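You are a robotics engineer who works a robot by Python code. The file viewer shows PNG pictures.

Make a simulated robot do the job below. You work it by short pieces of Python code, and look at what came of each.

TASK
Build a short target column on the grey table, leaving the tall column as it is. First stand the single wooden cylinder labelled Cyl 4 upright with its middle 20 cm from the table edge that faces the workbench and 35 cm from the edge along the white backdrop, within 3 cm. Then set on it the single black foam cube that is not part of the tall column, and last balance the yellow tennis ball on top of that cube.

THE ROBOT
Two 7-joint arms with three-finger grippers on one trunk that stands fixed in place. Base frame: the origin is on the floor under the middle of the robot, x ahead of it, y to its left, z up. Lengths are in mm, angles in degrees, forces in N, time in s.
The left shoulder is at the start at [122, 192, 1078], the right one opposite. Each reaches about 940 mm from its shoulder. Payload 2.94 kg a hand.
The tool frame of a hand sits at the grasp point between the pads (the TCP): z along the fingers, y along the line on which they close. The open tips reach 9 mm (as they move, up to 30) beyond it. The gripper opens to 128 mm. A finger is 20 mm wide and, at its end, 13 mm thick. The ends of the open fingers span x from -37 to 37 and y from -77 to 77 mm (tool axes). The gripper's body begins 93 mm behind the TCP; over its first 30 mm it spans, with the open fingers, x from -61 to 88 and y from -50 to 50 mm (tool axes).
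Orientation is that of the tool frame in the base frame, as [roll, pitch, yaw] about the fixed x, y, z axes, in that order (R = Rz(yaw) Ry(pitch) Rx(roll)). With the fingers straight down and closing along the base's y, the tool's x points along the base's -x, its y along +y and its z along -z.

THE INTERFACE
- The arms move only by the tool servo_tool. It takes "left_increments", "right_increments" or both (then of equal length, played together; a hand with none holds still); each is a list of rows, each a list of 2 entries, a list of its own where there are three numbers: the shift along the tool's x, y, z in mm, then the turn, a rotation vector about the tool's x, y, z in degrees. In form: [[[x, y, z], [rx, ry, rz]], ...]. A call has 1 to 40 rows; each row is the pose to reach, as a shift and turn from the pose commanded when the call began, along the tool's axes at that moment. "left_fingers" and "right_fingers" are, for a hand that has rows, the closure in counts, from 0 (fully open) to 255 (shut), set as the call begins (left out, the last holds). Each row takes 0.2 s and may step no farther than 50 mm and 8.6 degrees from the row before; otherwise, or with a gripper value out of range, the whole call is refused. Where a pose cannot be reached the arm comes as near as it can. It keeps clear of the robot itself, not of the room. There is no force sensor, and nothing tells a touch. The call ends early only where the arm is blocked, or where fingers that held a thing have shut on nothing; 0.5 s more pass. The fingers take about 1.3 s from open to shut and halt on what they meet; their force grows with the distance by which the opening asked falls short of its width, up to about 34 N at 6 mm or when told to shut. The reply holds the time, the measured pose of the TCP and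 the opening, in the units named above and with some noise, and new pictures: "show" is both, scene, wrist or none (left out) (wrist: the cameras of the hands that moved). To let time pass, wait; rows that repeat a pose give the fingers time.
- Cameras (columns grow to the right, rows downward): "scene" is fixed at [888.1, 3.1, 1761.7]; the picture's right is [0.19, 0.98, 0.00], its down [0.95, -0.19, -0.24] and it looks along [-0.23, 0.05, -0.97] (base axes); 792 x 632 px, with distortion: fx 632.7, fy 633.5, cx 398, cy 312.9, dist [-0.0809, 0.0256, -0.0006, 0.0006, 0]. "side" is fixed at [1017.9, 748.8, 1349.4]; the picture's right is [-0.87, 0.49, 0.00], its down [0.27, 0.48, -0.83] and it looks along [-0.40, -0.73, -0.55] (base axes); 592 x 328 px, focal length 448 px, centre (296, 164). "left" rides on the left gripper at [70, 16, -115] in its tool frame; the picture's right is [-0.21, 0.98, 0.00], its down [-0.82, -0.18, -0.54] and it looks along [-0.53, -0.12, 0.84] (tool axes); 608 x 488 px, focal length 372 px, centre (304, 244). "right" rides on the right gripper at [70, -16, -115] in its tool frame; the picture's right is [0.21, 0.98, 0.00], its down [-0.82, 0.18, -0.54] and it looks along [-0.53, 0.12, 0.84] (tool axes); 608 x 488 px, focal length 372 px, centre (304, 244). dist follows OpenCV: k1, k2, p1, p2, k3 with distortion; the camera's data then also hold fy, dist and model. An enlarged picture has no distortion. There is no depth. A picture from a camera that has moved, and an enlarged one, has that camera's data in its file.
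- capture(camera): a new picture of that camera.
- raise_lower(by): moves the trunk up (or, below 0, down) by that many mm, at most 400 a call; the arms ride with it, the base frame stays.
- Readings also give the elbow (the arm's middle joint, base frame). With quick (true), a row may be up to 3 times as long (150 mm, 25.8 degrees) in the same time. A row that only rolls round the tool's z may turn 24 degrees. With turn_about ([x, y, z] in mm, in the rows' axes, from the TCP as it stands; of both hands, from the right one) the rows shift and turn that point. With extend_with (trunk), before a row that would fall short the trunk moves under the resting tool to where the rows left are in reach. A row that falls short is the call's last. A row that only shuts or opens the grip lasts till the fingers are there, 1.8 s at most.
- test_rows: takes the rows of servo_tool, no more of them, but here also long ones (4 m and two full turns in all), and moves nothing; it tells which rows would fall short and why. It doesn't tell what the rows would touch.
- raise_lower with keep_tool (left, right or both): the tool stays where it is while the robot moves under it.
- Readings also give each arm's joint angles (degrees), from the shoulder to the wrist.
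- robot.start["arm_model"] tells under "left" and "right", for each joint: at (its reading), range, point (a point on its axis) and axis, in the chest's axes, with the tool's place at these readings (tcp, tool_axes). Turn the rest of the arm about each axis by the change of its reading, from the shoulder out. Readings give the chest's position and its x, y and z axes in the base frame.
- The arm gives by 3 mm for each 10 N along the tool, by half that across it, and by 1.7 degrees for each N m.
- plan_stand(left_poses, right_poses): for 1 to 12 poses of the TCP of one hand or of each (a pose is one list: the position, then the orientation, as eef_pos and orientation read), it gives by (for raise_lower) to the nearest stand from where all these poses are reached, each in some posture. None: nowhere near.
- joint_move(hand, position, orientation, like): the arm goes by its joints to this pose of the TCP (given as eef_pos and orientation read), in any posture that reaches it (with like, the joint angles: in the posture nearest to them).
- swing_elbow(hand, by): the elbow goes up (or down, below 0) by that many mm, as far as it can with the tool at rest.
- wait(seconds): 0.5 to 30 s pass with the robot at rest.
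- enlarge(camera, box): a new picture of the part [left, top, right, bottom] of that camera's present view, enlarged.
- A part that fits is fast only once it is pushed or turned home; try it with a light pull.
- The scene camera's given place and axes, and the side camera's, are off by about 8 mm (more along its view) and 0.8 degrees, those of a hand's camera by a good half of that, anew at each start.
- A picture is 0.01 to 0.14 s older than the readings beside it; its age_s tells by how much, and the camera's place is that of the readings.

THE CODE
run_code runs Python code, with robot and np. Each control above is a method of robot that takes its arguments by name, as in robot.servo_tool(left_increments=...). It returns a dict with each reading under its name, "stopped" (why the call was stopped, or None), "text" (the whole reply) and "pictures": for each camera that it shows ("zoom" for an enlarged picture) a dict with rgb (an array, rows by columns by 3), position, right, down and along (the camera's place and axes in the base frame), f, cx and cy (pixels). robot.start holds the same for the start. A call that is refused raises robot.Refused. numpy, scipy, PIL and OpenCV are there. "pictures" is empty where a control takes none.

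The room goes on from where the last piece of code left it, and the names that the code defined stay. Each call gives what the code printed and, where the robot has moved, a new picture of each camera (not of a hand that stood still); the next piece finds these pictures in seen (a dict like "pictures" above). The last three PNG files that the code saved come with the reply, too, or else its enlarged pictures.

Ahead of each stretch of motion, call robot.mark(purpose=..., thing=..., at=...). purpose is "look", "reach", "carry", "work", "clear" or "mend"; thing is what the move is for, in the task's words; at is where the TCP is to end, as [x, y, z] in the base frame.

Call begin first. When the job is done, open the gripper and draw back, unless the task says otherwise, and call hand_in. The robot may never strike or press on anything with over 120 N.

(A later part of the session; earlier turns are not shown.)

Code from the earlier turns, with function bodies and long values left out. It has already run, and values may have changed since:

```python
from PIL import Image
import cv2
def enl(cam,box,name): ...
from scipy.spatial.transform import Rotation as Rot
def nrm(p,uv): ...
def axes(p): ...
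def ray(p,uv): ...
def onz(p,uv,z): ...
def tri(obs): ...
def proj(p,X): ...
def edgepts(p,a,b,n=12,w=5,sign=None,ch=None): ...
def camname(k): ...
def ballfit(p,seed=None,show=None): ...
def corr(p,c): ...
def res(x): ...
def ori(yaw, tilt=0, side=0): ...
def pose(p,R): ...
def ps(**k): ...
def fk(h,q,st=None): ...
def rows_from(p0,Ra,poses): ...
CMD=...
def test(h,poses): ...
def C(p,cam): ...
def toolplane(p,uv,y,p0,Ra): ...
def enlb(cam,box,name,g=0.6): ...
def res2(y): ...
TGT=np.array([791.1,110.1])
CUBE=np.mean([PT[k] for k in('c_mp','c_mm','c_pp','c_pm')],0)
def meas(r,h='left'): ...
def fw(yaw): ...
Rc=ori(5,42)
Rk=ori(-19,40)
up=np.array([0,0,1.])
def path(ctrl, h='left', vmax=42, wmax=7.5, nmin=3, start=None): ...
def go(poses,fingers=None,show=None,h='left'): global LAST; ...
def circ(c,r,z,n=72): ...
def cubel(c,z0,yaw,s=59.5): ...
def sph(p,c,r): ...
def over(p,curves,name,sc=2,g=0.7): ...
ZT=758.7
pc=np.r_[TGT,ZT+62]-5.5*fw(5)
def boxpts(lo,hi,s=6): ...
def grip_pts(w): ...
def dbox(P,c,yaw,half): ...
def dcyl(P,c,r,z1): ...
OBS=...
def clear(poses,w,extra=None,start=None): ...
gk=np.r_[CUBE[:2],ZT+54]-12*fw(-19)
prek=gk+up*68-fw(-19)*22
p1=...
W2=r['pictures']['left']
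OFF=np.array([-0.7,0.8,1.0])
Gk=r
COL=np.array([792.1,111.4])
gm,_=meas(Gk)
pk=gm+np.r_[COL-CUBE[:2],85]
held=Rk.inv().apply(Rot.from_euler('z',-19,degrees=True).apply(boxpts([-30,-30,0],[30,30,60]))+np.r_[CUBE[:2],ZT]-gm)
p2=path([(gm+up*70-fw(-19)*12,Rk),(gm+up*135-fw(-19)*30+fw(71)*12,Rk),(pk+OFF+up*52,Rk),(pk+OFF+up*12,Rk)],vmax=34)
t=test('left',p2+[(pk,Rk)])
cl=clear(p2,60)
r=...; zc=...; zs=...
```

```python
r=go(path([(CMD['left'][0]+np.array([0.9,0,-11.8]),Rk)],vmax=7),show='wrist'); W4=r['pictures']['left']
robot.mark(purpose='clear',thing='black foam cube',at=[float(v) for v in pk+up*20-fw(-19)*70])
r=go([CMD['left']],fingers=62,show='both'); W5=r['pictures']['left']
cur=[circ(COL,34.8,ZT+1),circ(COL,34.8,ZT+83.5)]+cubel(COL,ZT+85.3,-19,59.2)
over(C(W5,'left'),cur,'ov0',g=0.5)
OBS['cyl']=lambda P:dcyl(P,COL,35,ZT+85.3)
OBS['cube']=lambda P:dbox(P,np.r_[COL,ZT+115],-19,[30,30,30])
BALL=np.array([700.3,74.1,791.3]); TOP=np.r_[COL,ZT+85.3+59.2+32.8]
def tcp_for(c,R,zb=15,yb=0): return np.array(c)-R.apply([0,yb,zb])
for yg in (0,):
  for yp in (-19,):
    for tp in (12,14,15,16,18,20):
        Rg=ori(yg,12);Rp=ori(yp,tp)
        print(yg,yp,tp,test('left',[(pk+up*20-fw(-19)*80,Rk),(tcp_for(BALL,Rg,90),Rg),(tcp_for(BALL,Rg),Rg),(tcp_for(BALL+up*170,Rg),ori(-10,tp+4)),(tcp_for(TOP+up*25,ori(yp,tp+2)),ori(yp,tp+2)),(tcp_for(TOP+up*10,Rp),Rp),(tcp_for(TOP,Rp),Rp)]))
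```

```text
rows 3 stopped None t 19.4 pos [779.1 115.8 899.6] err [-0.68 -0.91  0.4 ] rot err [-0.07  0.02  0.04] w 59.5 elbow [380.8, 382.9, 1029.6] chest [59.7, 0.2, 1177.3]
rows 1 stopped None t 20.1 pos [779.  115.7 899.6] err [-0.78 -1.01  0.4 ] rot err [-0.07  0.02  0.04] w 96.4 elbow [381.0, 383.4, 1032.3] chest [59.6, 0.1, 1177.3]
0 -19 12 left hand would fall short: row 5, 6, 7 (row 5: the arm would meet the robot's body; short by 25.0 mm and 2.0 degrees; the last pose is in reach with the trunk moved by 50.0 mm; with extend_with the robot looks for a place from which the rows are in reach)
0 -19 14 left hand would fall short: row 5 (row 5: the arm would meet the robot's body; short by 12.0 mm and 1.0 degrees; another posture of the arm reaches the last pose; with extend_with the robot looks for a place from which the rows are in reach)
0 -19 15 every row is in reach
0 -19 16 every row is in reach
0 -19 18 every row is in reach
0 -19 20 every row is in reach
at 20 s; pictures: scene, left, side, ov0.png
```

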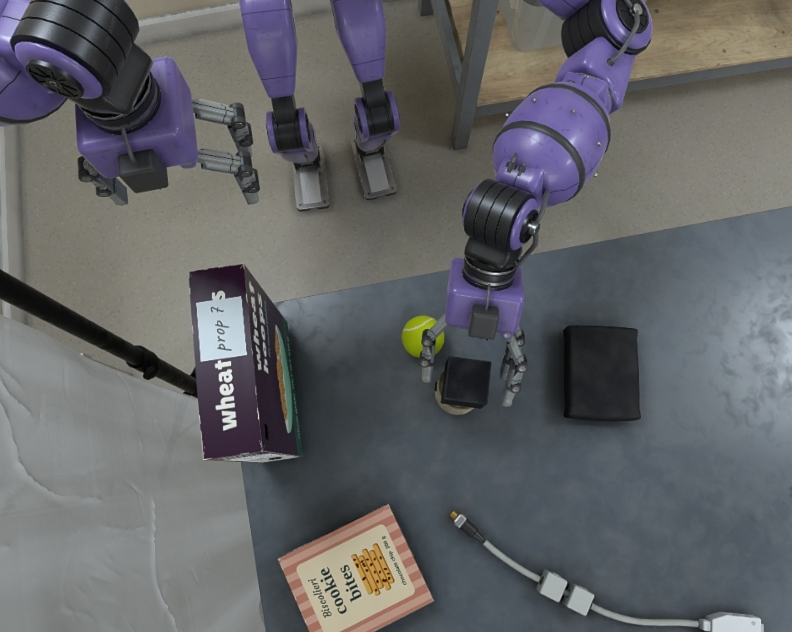

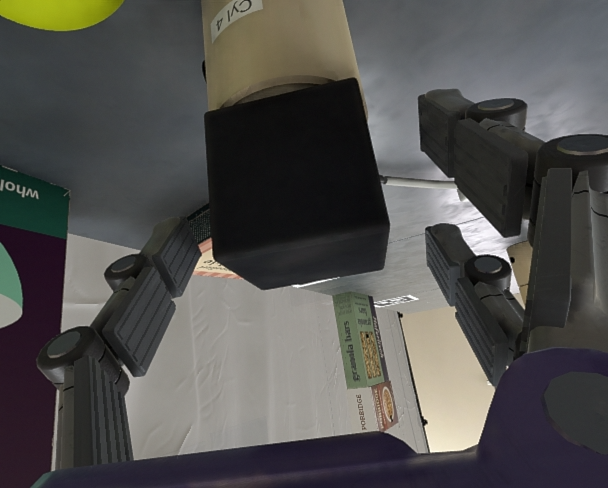

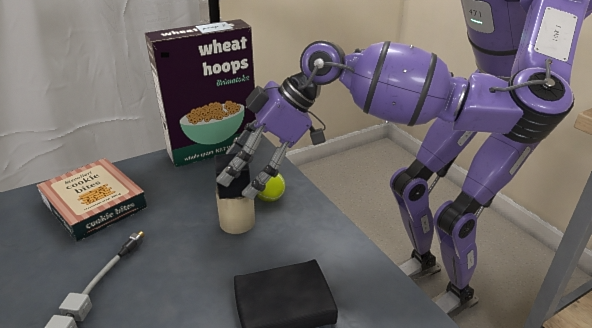

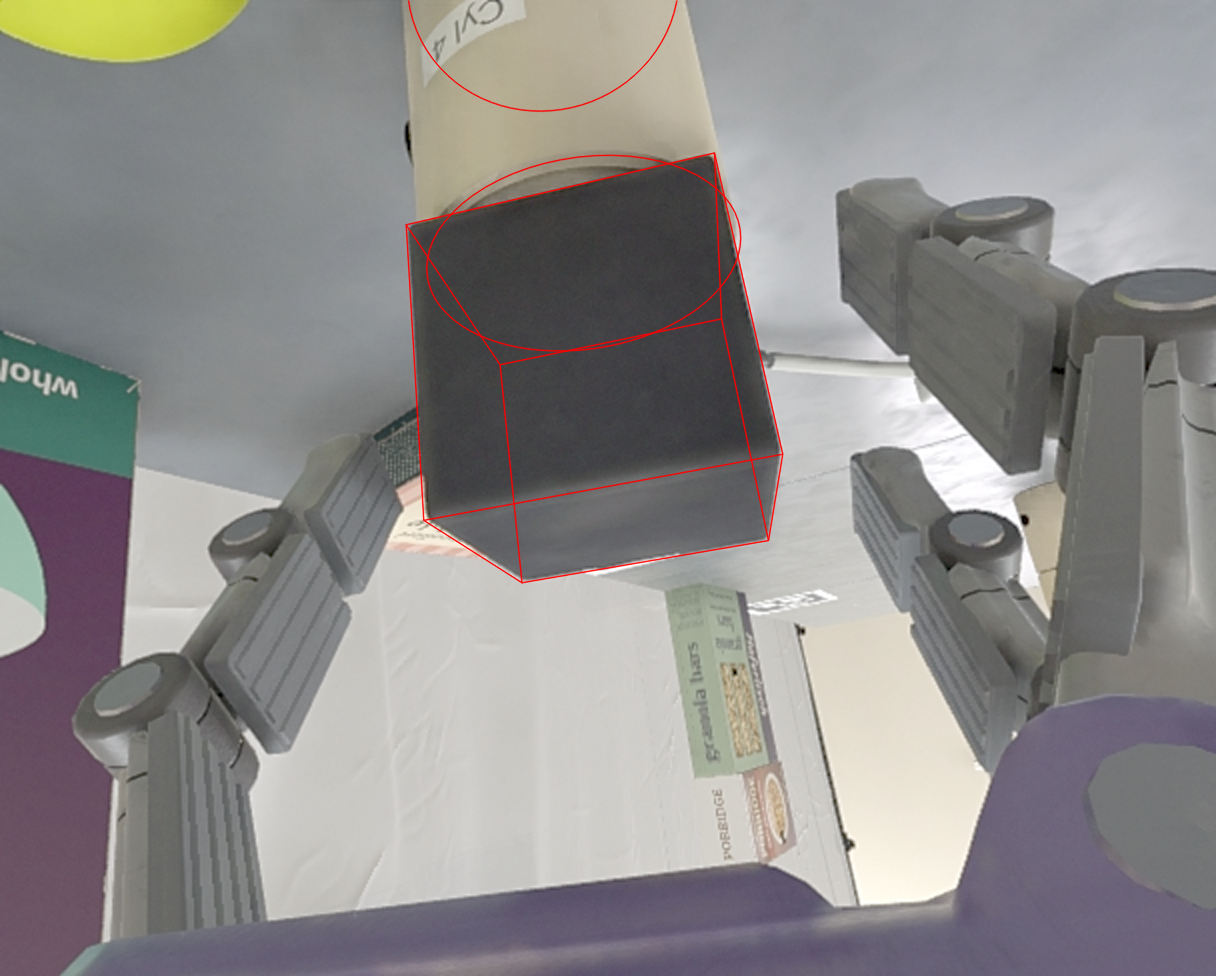

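```python
for tg in (12,16):
  for yg in (-10,0,10,20,30):
    Rg=ori(yg,tg);g=tcp_for(BALL,Rg,15,2);pr=tcp_for(BALL,Rg,75,2)
    print(tg,yg,clear([(g,Rg)],96,start=(pr,Rg)),clear([(g,Rg)],61,start=(g,Rg)))
Rg=ori(10,16);gb=tcp_for(BALL,Rg,15,2);preb=tcp_for(BALL,Rg,78,2)
c0=CMD['left'][0]
p3=path([(c0+up*22-fw(-19)*50,Rk),(c0+up*30-fw(-19)*100,ori(-15,35)),(tcp_for(BALL,Rg,122,2),ori(6,21)),(preb+OFF,Rg)],vmax=36)
print(len(p3),clear(p3,96),test('left',p3+[(gb,Rg),(tcp_for(BALL+up*170,Rg),ori(0,20)),(tcp_for(TOP+up*25,ori(-19,18)),ori(-19,18)),(tcp_for(TOP,ori(-19,16)),ori(-19,16))]));print(np.array([q for q,_ in p3]))
```

```text
12 -10 {'table': 17.3, 'cyl': 11.2, 'ball': 16.0, 'cereal': 137.3, 'cookie': 235.6, 'cube': 14.1} {'table': 10.9, 'cyl': 11.1, 'ball': -0.4, 'cereal': 154.3, 'cookie': 227.2, 'cube': 14.1}
12 0 {'table': 17.3, 'cyl': 19.7, 'ball': 16.0, 'cereal': 135.4, 'cookie': 227.4, 'cube': 17.9} {'table': 10.9, 'cyl': 17.6, 'ball': -0.4, 'cereal': 153.3, 'cookie': 229.6, 'cube': 17.9}
12 10 {'table': 17.3, 'cyl': 29.2, 'ball': 16.0, 'cereal': 131.6, 'cookie': 217.3, 'cube': 20.0} {'table': 10.9, 'cyl': 23.2, 'ball': -0.4, 'cereal': 140.0, 'cookie': 222.5, 'cube': 20.0}
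12 20 {'table': 17.3, 'cyl': 39.4, 'ball': 16.0, 'cereal': 118.6, 'cookie': 206.9, 'cube': 20.5} {'table': 10.9, 'cyl': 29.8, 'ball': -0.4, 'cereal': 119.4, 'cookie': 214.7, 'cube': 20.5}
12 30 {'table': 17.3, 'cyl': 49.8, 'ball': 16.0, 'cereal': 98.1, 'cookie': 197.3, 'cube': 19.5} {'table': 10.9, 'cyl': 37.5, 'ball': -0.4, 'cereal': 101.3, 'cookie': 208.2, 'cube': 19.5}
16 -10 {'table': 15.0, 'cyl': 11.3, 'ball': 16.0, 'cereal': 137.5, 'cookie': 235.7, 'cube': 22.6} {'table': 8.6, 'cyl': 10.8, 'ball': -0.4, 'cereal': 154.6, 'cookie': 226.9, 'cube': 22.6}
16 0 {'table': 15.0, 'cyl': 19.8, 'ball': 16.0, 'cereal': 135.1, 'cookie': 227.1, 'cube': 26.4} {'table': 8.6, 'cyl': 17.3, 'ball': -0.4, 'cereal': 153.1, 'cookie': 228.8, 'cube': 26.4}
16 10 {'table': 15.0, 'cyl': 29.3, 'ball': 16.0, 'cereal': 130.1, 'cookie': 217.0, 'cube': 28.6} {'table': 8.6, 'cyl': 22.9, 'ball': -0.4, 'cereal': 140.0, 'cookie': 222.1, 'cube': 28.6}
16 20 {'table': 15.0, 'cyl': 39.5, 'ball': 16.0, 'cereal': 118.4, 'cookie': 208.0, 'cube': 29.2} {'table': 8.6, 'cyl': 29.5, 'ball': -0.4, 'cereal': 118.5, 'cookie': 215.4, 'cube': 29.2}
16 30 {'table': 15.0, 'cyl': 49.9, 'ball': 16.0, 'cereal': 94.1, 'cookie': 198.3, 'cube': 28.2} {'table': 8.6, 'cyl': 37.2, 'ball': -0.4, 'cereal': 97.2, 'cookie': 208.8, 'cube': 28.2}
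9 {'table': 76.5, 'cyl': 27.8, 'ball': 41.8, 'cereal': 129.2, 'cookie': 198.6, 'cube': 16.8} every row is in reach
[[769.26 120.34 904.  ]
 [742.73 129.47 915.08]
 [710.65 140.52 924.88]
 [686.63 134.15 925.08]
 [677.63 113.09 920.2 ]
 [673.27  90.24 912.05]
 [672.94  74.23 895.85]
 [676.67  69.07 875.46]
 [678.77  69.2  867.28]]
at 20 s; pictures: scene, side
```

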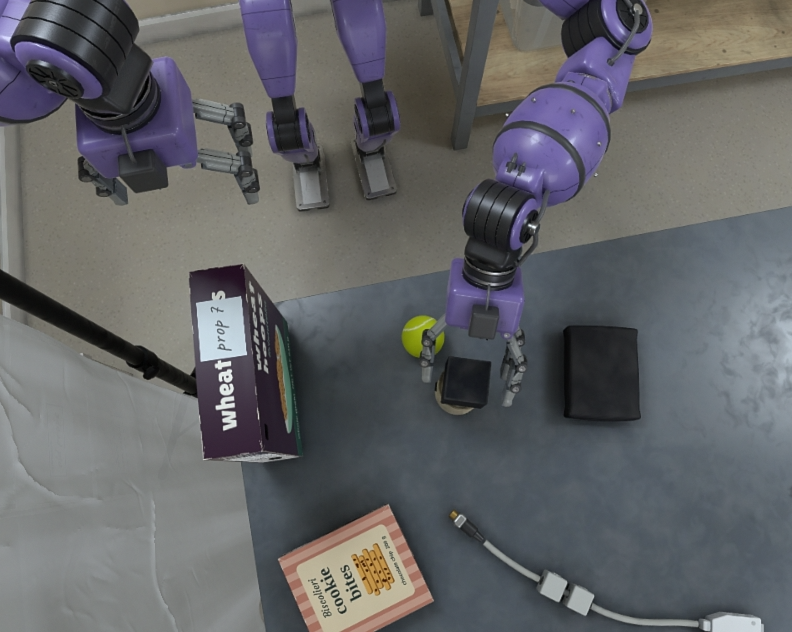

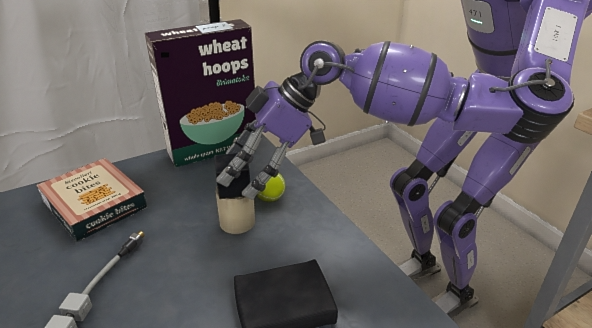

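```python
robot.mark(purpose='reach',thing='yellow tennis ball',at=[float(v) for v in gb])
r=go(p3,show='both'); W6=r['pictures']['left']
cur=[circ(COL,34.8,ZT+1),circ(COL,34.8,ZT+84)]+cubel(COL,ZT+86,-19,59)
p=C(W6,'left');over(p,cur+[sph(p,BALL,32.9)],'ov0',g=0.6)
b=ballfit(W6);o,d=ray(p,b[0]);print(b,o+d*32.9/np.sin(b[1]),onz(p,b[0],BALL[2]))
zs=robot.enlarge(camera='side',box=[170,130,300,240])['pictures']['zoom']; ZS1=zs
over(C(zs,'side'),cur,'ov2')
zc=robot.enlarge(camera='scene',box=[410,335,520,425])['pictures']['zoom']; ZC1=zc
over(C(zc,'scene'),cur,'ov1',sc=1)
```

```text
rows 9 stopped None t 22.3 pos [678.9  69.  865. ] err [ 0.13 -0.2  -2.28] rot err [-0.03  0.2   0.  ] w 96.4 elbow [413.8, 316.9, 1021.5] chest [59.3, 0.1, 1179.3]
(array([306.83, 166.72]), np.float64(0.16052727436118394), np.float64(0.8583569405099151)) [699.98  74.62 790.82] [699.63  74.6  791.3 ]
at 22 s; pictures: scene, left, side, ov0.png, ov2.png, ov1.png
```

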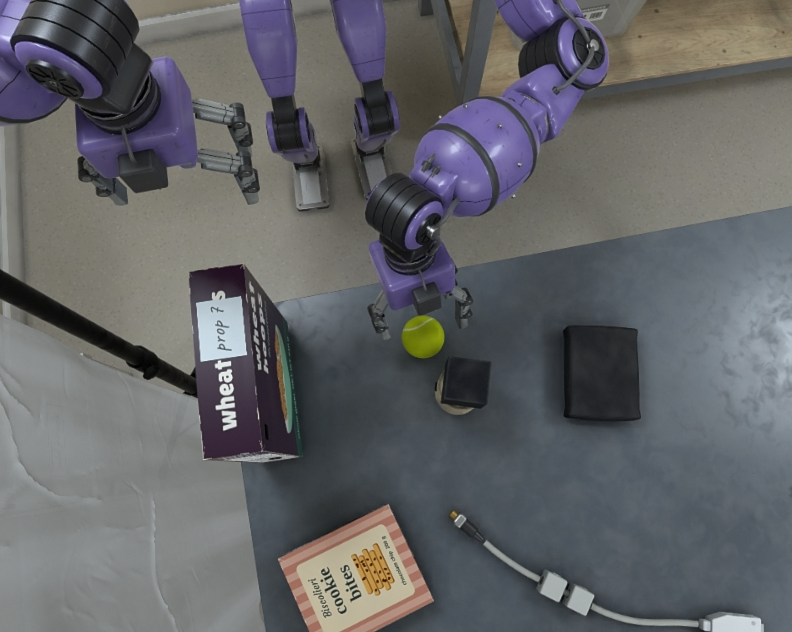

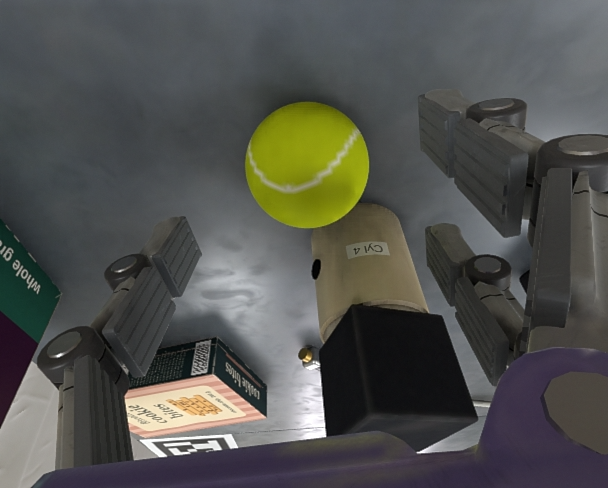

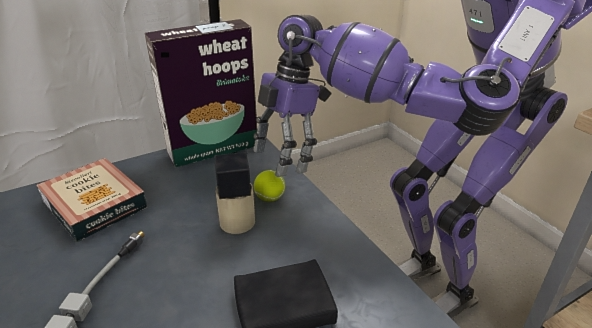

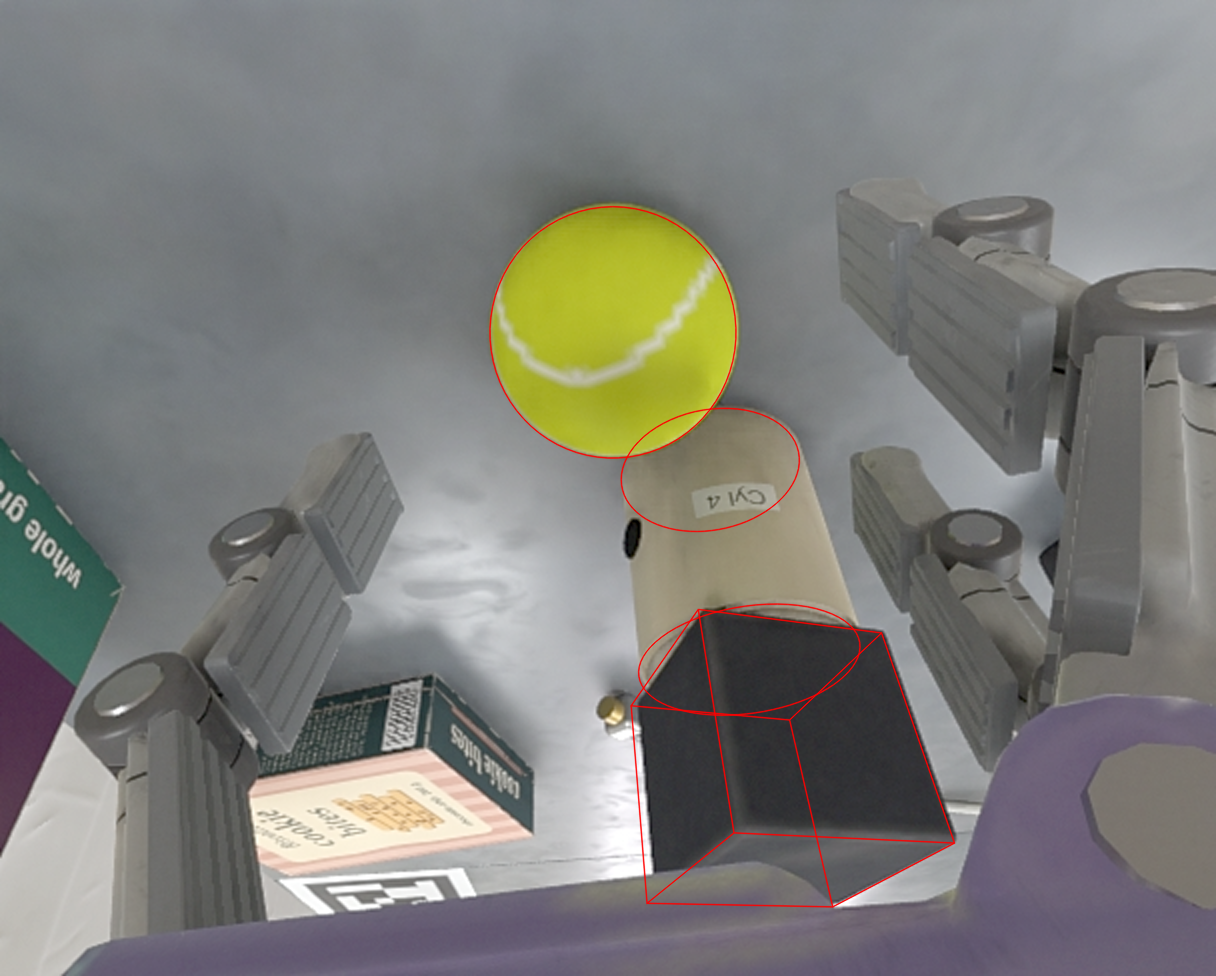

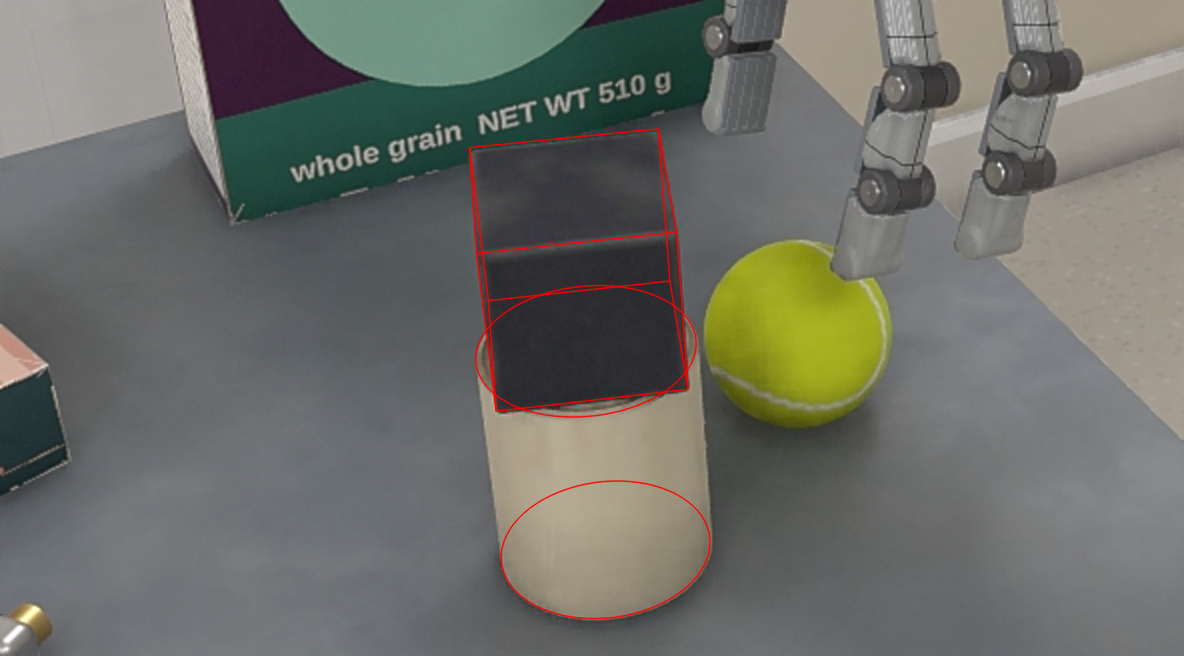

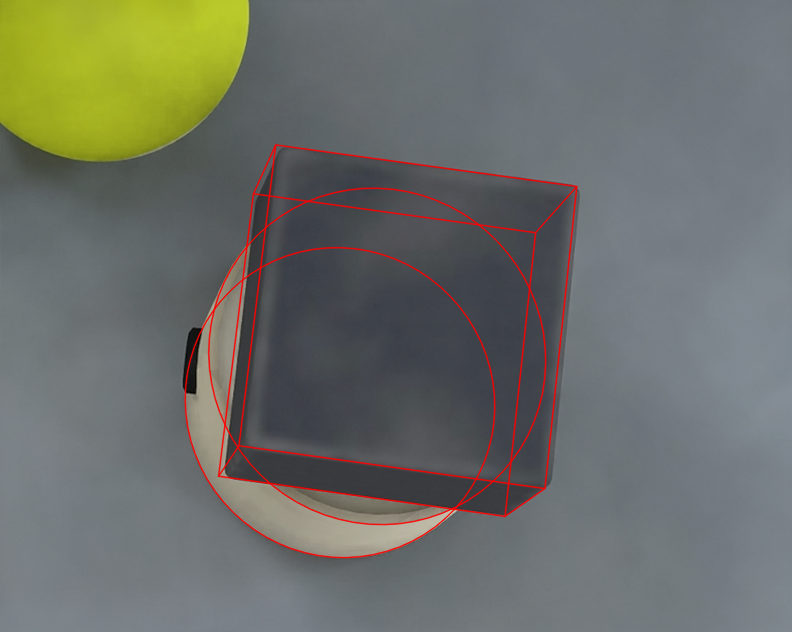

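```python
BALL=np.array([700.0,74.4,791.2]); gb=tcp_for(BALL,Rg,15,2.3)
r=go(path([(gb+np.array([-0.1,0.3,1.7]),Rg)],vmax=20),show='wrist'); W7=r['pictures']['left']; R7=r
r=go([CMD['left']],fingers=139,show='both'); W8=r['pictures']['left']; Gb=r
def ball_in(r,key='left'):
    W=r['pictures'][key];b=ballfit(W);o,d=ray(C(W,'left'),b[0]);c=o+d*32.9/np.sin(b[1]);p,R=meas(r)
    return c,R.inv().apply(c-p),b
print(ball_in(R7));print(ball_in(Gb))
_=enlb('side',[205,130,335,240],'z1',0.9)
```

```text
rows 5 stopped None t 23.7 pos [697.7  70.3 807.4] err [ 1.47 -1.42  0.08] rot err [-0.02  0.1   0.  ] w 96.4 elbow [407.6, 310.2, 1005.4] chest [59.3, 0.1, 1179.1]
rows 1 stopped None t 24.8 pos [697.8  70.3 807. ] err [ 1.57 -1.42 -0.32] rot err [-0.02  0.1   0.  ] w 57.7 elbow [407.6, 310.2, 1005.4] chest [59.3, 0.1, 1179.1]
(array([700.8 ,  75.4 , 790.57]), array([ 0.83,  4.49, 17.27]), (array([309.19, 219.99]), np.float64(0.222885506787389), np.float64(0.8221757322175732)))
(array([700.41,  75.77, 789.81]), array([ 1.33,  4.94, 17.5 ]), (array([310.05, 218.52]), np.float64(0.2229905754483552), np.float64(0.5309168443496801)))
at 25 s; pictures: scene, left, side, z1.png
```

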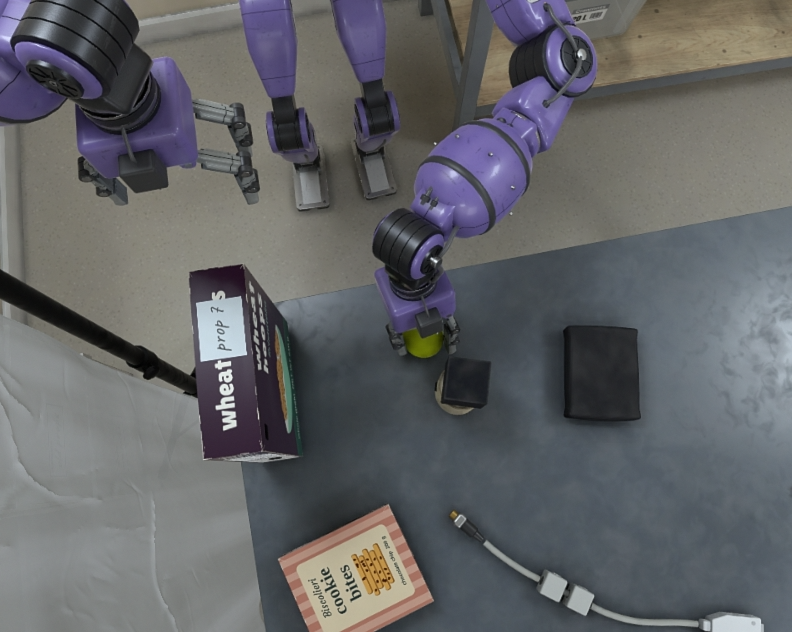

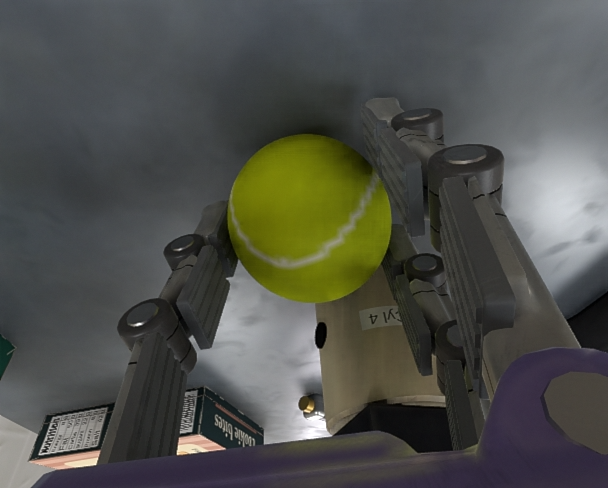

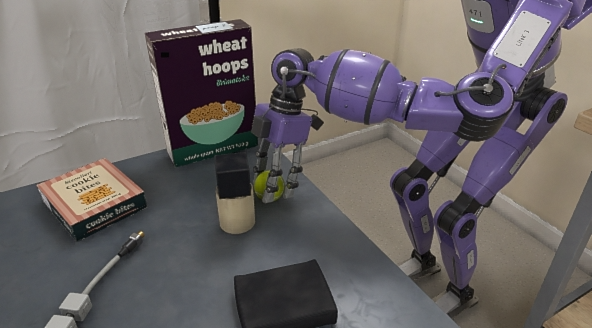

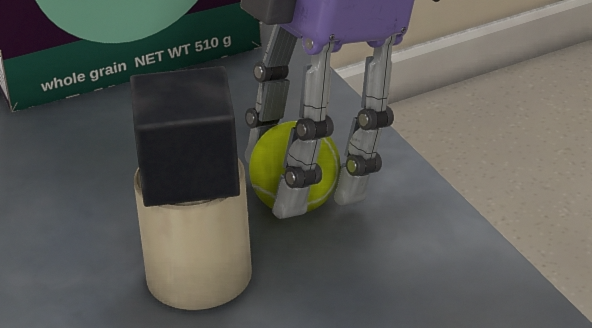

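```python
a=cv2.resize(W7['rgb'][110:330,200:430],None,fx=3,fy=3,interpolation=cv2.INTER_CUBIC);b_=cv2.resize(W8['rgb'][110:330,200:430],None,fx=3,fy=3,interpolation=cv2.INTER_CUBIC)
Image.fromarray(np.hstack([a,b_])).save('cmp.png')
zb_=enlb('left',[170,90,460,320],'z2',0.6)
b=ballfit(zb_);o,d=ray(C(zb_,'left'),b[0]);c=o+d*32.9/np.sin(b[1]);p,R=meas(Gb);print(b,c,R.inv().apply(c-p))
zc=enlb('scene',[375,295,475,375],'z3',0.7)
```

```text
(array([296.22, 272.81]), np.float64(0.22425246331736548), np.float64(0.389)) [699.91  76.24 790.49] [ 1.54  5.48 16.73]
at 25 s; pictures: cmp.png, z2.png, z3.png
```

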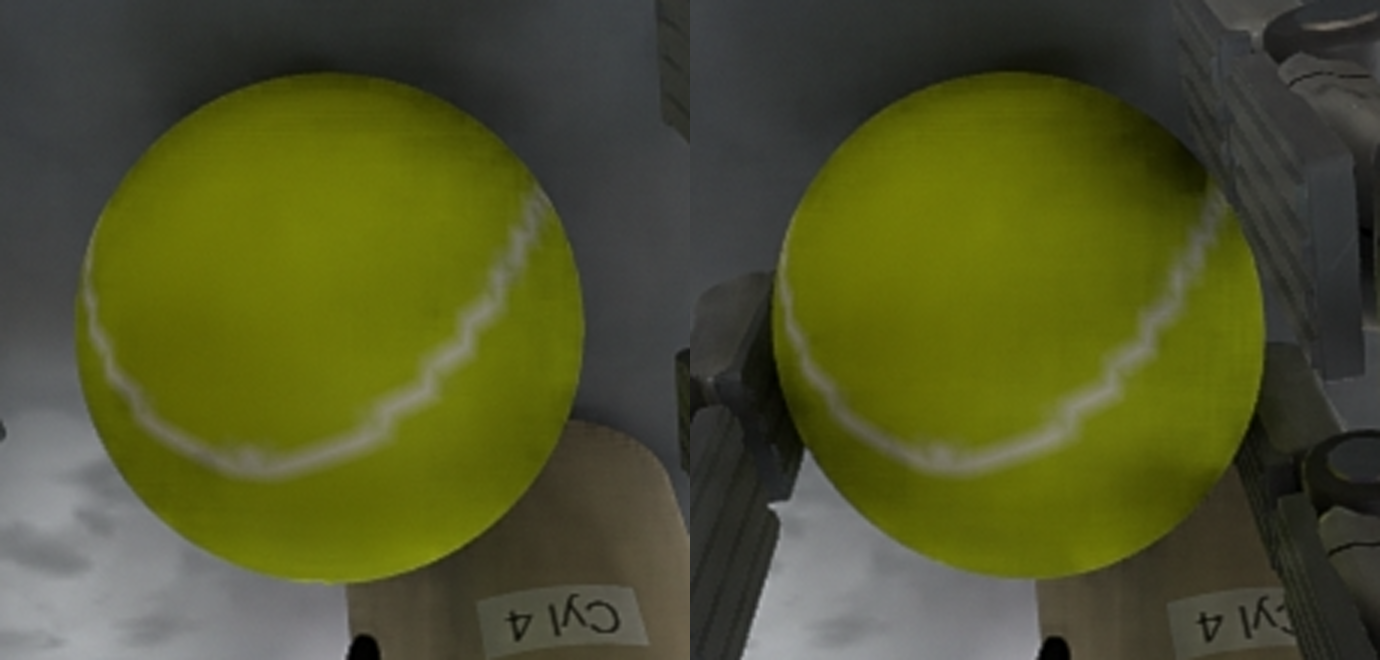

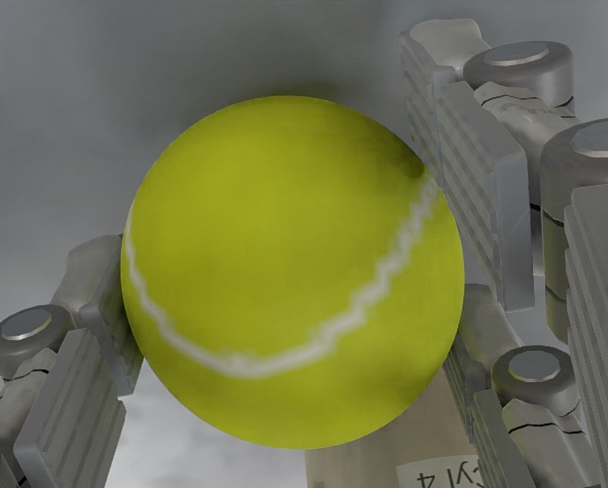

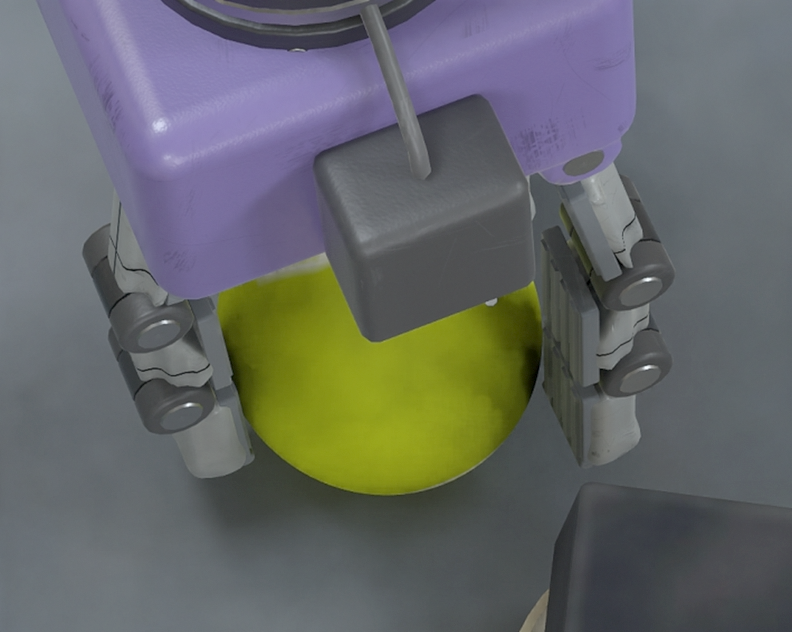

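```python
BT=np.array([0.8,4.4,16.4]); gm,Rm=meas(Gb); print(gm+Rm.apply(BT))
CT=np.array([792.2,111.9,ZT+145.0]); TOP=CT+up*32.5
def tb(c,R): return np.array(c)-R.apply(BT)
u=np.random.default_rng(0).normal(size=(1500,3));heldb=BT+33*u/np.linalg.norm(u,axis=1)[:,None]
OBS.pop('ball',None)
def carry(yp,tp,start=None):
    Rp=ori(yp,tp)
    return path([(tb(BALL+up*110-fw(10)*4,Rg),Rg),(tb(BALL+up*182,Rg),ori((10+yp)/2,tp)),(tb(TOP+up*37-fw(22)*8,Rp),Rp),(tb(TOP+up*9,Rp)+[-0.5,0.8,1.0],Rp)],vmax=32,start=start),Rp
for yp in (10,0,-8):
    for tp in (16,18):
        pp,Rp=carry(yp,tp);print(yp,tp,len(pp),test('left',pp+[(tb(TOP,Rp),Rp),(tb(TOP,Rp)-Rp.apply([0,0,85]),Rp)]))
print(clear(pp,58),clear(pp[:-2],58,extra=heldb));print(np.array([q for q,_ in pp]))
```

```text
[700.7   75.28 791.01]
10 16 12 left hand would fall short: row 9, 10, 14 (row 9: the arm would meet the robot's body; short by 16.0 mm and 0.0 degrees; the last pose is in reach with the trunk moved by 50.0 mm; with extend_with the robot looks for a place from which the rows are in reach)
10 18 12 left hand would fall short: row 9, 14 (row 9: the arm would meet the robot's body; short by 9.0 mm and 0.0 degrees; the last pose is in reach with the trunk moved by 50.0 mm; with extend_with the robot looks for a place from which the rows are in reach)
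0 16 12 left hand would fall short: row 10, 14 (row 10: the arm would meet the robot's body; short by 24.0 mm and 1.0 degrees; the last pose is in reach with the trunk moved by 50.0 mm; with extend_with the robot looks for a place from which the rows are in reach)
0 18 12 left hand would fall short: row 10, 14 (row 10: the arm would meet the robot's body; short by 12.0 mm and 1.0 degrees; the last pose is in reach with the trunk moved by 50.0 mm; with extend_with the robot looks for a place from which the rows are in reach)
-8 16 12 left hand would fall short: row 9, 14 (row 9: the arm would meet the robot's body; short by 8.0 mm and 1.0 degrees; the last pose is in reach with the trunk moved by 50.0 mm; with extend_with the robot looks for a place from which the rows are in reach)
-8 18 12 left hand would fall short: row 14 (row 14: the arm would meet the robot's body; short by 32.0 mm and 0.0 degrees; the last pose is in reach with the trunk moved by 50.0 mm; with extend_with the robot looks for a place from which the rows are in reach)
{'table': 12.6, 'cyl': 23.0, 'cereal': 139.8, 'cookie': 213.6, 'cube': 19.5} {'table': 2.3, 'cyl': 31.3, 'cereal': 177.4, 'cookie': 225.2, 'cube': 25.8}
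[[696.01  71.51 815.09]
 [695.48  70.96 835.87]
 [694.87  70.28 864.1 ]
 [694.44  69.65 893.61]
 [694.36  69.18 923.13]
 [695.07  69.06 952.64]
 [705.59  73.23 978.98]
 [730.73  83.94 988.78]
 [756.61  95.14 987.48]
 [776.39 103.94 978.84]
 [785.17 108.08 966.99]
 [786.82 108.94 962.04]]
at 25 s; pictures: scene, side
```

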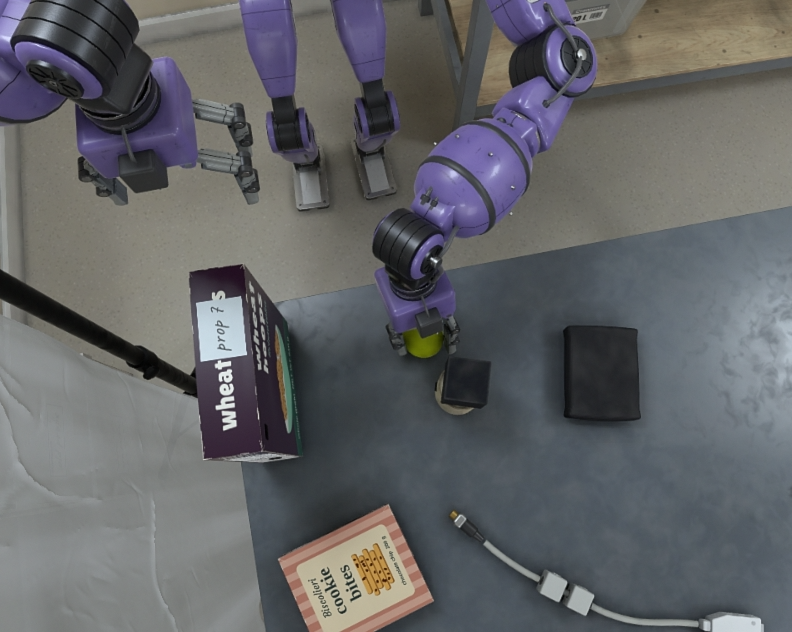

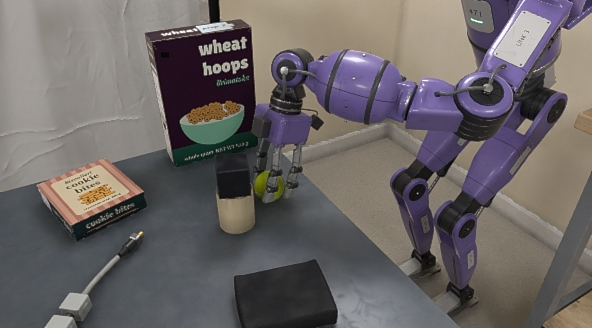

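```python
robot.mark(purpose='carry',thing='yellow tennis ball',at=[float(v) for v in tb(TOP,ori(0,12))])
r=robot.raise_lower(by=70); print(r['text']); LAST=r; CMD['left']=meas(r)
rc=robot.capture(camera='left'); W9=rc['pictures']['left']; print(ballfit(W9),ballfit(W8))
def carry(yp,tp):
    Rp=ori(yp,tp)
    return path([(tb(BALL+up*125-fw(10)*3,Rg),Rg),(tb(BALL+up*180,Rg),ori((10+yp)/2,(16+tp)/2+2)),(tb(TOP+up*34-fw(22)*10,Rp),ori(yp,tp+1.5)),(tb(TOP+up*9,Rp)+[-0.5,0.8,1.0],Rp)],vmax=30),Rp
for yp in (10,0,-8):
    for tp in (5,8,10,12,16):
        pp,Rp=carry(yp,tp);print(yp,tp,len(pp),test('left',pp+[(tb(TOP,Rp),Rp),(tb(TOP,Rp)+up*70-fw(yp)*35,ori(yp,tp+6))]))
```

```text
clock: 26.2
left_eef_pos: [697.2, 71.6, 874.7]
left_orientation: [-179.8, 15.7, -170.2]
left_grip_width: 57.2
left_joint angles: [70.2, 26.1, -29.5, 78.5, 31.5, -96.2, 49.0]
left_elbow: [373.0, 261.3, 1029.5]
right_eef_pos: [553.0, -171.9, 1207.5]
right_orientation: [179.9, -0.2, 179.8]
right_grip_width: 128.0
right_joint angles: [103.2, 66.5, -44.9, 99.3, -80.3, 115.1, -120.4]
right_elbow: [375.3, -416.9, 1299.7]
trunk travel left (down, up): [-456.0, 91.0]
chest position: [41.8, -0.3, 1249.8]
chest axes: [[0.9157, 0.0, -0.4018], [0.0, 1.0, 0.0001], [0.4018, 0.0, 0.9157]]
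(array([306.74, 217.35]), np.float64(0.21448318893580065), np.float64(0.5106837606837606)) (array([310.05, 218.52]), np.float64(0.2229905754483552), np.float64(0.5309168443496801))
10 5 10 left hand would fall short: row 9, 10, 11 (row 9: the arm would meet the robot's body; short by 15.0 mm and 1.0 degrees; another posture of the arm reaches the last pose; with extend_with the robot looks for a place from which the rows are in reach)
10 8 10 every row is in reach
10 10 10 every row is in reach
10 12 10 every row is in reach
10 16 10 every row is in reach
0 5 10 left hand would fall short: row 9, 10, 11 (row 9: the arm would meet the robot's body; short by 15.0 mm and 1.0 degrees; another posture of the arm reaches the last pose; with extend_with the robot looks for a place from which the rows are in reach)
0 8 10 every row is in reach
0 10 10 every row is in reach
0 12 10 every row is in reach
0 16 9 every row is in reach
-8 5 10 left hand would fall short: row 9, 10, 11 (row 9: the arm would meet the robot's body; short by 15.0 mm and 1.0 degrees; another posture of the arm reaches the last pose; with extend_with the robot looks for a place from which the rows are in reach)
-8 8 10 every row is in reach
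-8 10 10 every row is in reach
-8 12 10 every row is in reach
-8 16 9 every row is in reach
at 26 s; pictures: scene, right, left, side
```

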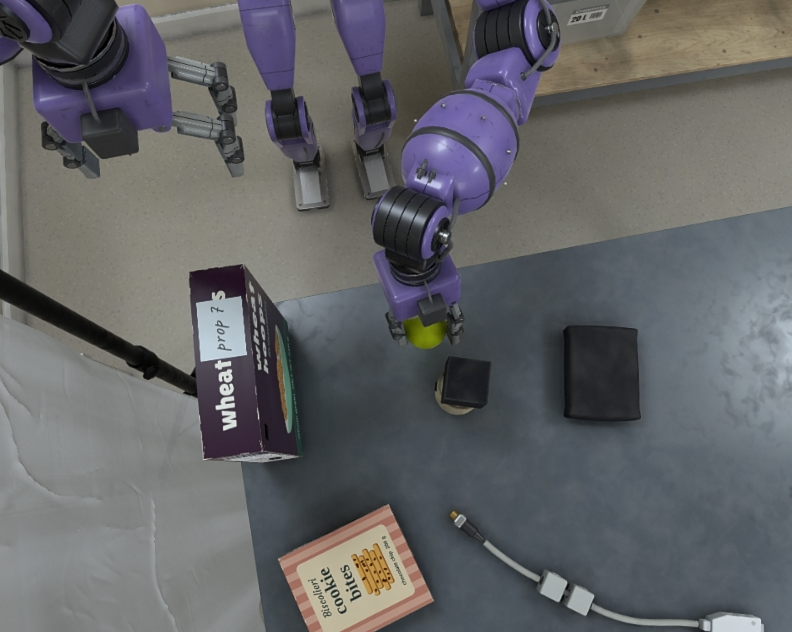

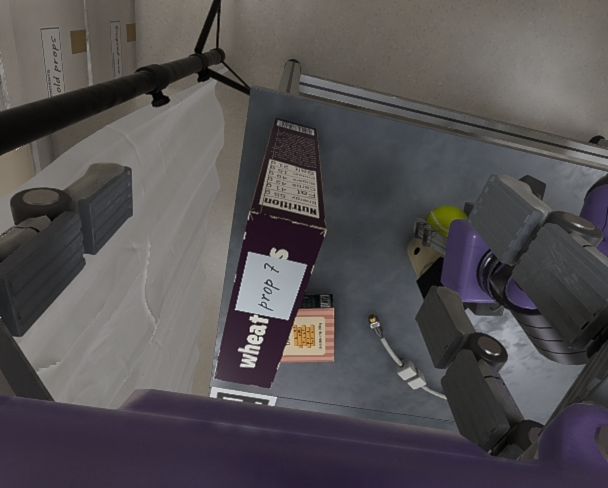

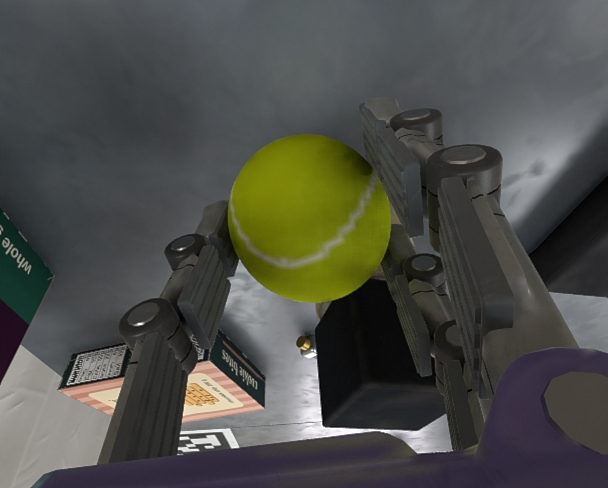

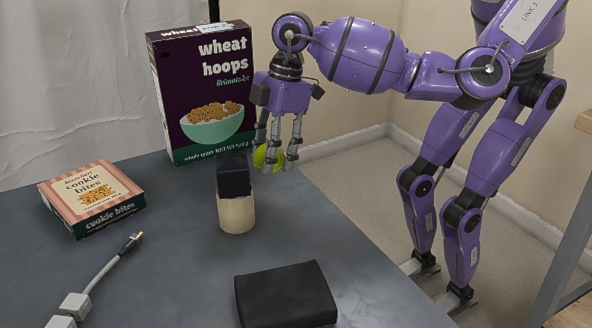

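```python
pp,Rp=carry(10,10);print(clear(pp,58),clear(pp[:-2],58,extra=heldb))
r=go(pp,show='both');R10=r;W10=r['pictures']['left'];print(r['left_joint angles'])
pm,Rm=meas(r);bc=pm+Rm.apply(BT);print('ball by kinematics',bc)
cur=cubel(CT,ZT+86,-19,59)
p=C(W10,'left');over(p,cur+[sph(p,bc,32.9)],'ov0',g=0.6)
zs=robot.enlarge(camera='side',box=[180,105,290,215])['pictures']['zoom']; ZS2=zs
p=C(zs,'side');over(p,cur+[sph(p,bc,32.9)],'ov2')
zc=robot.enlarge(camera='scene',box=[410,335,520,425])['pictures']['zoom']; ZC2=zc
p=C(zc,'scene');over(p,cur+[sph(p,bc,32.9)],'ov1',sc=1)
b1=ballfit(zs);b2=ballfit(zc);print(b1,b2,tri([(C(zs,'side'),b1[0]),(C(zc,'scene'),b2[0])]))
```

```text
{'table': 80.2, 'cyl': 26.7, 'cereal': 137.9, 'cookie': 206.2, 'cube': 22.5} {'table': 69.9, 'cyl': 33.1, 'cereal': 177.6, 'cookie': 229.0, 'cube': 23.5}
rows 10 stopped None t 28.6 pos [788.9 107.4 966. ] err [-1.54 -0.61  3.51] rot err [ 0.42 -0.13  0.47] w 57.2 elbow [436.1, 215.0, 1142.2] chest [41.4, -0.6, 1249.2]
[90.6, 24.7, -25.1, 46.2, 36.8, -95.2, 33.5]
ball by kinematics [790.16 112.22 949.75]
(array([276.3 , 101.21]), np.float64(0.042759704162545785), np.float64(0.3682170542635659)) (array([436.97, 273.85]), np.float64(0.039767701165999765), np.float64(0.45036764705882354)) (array([792.16, 111.35, 951.6 ]), array([1.07, 1.07]))
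at 29 s; pictures: scene, left, side, ov0.png, ov2.png, ov1.png
```

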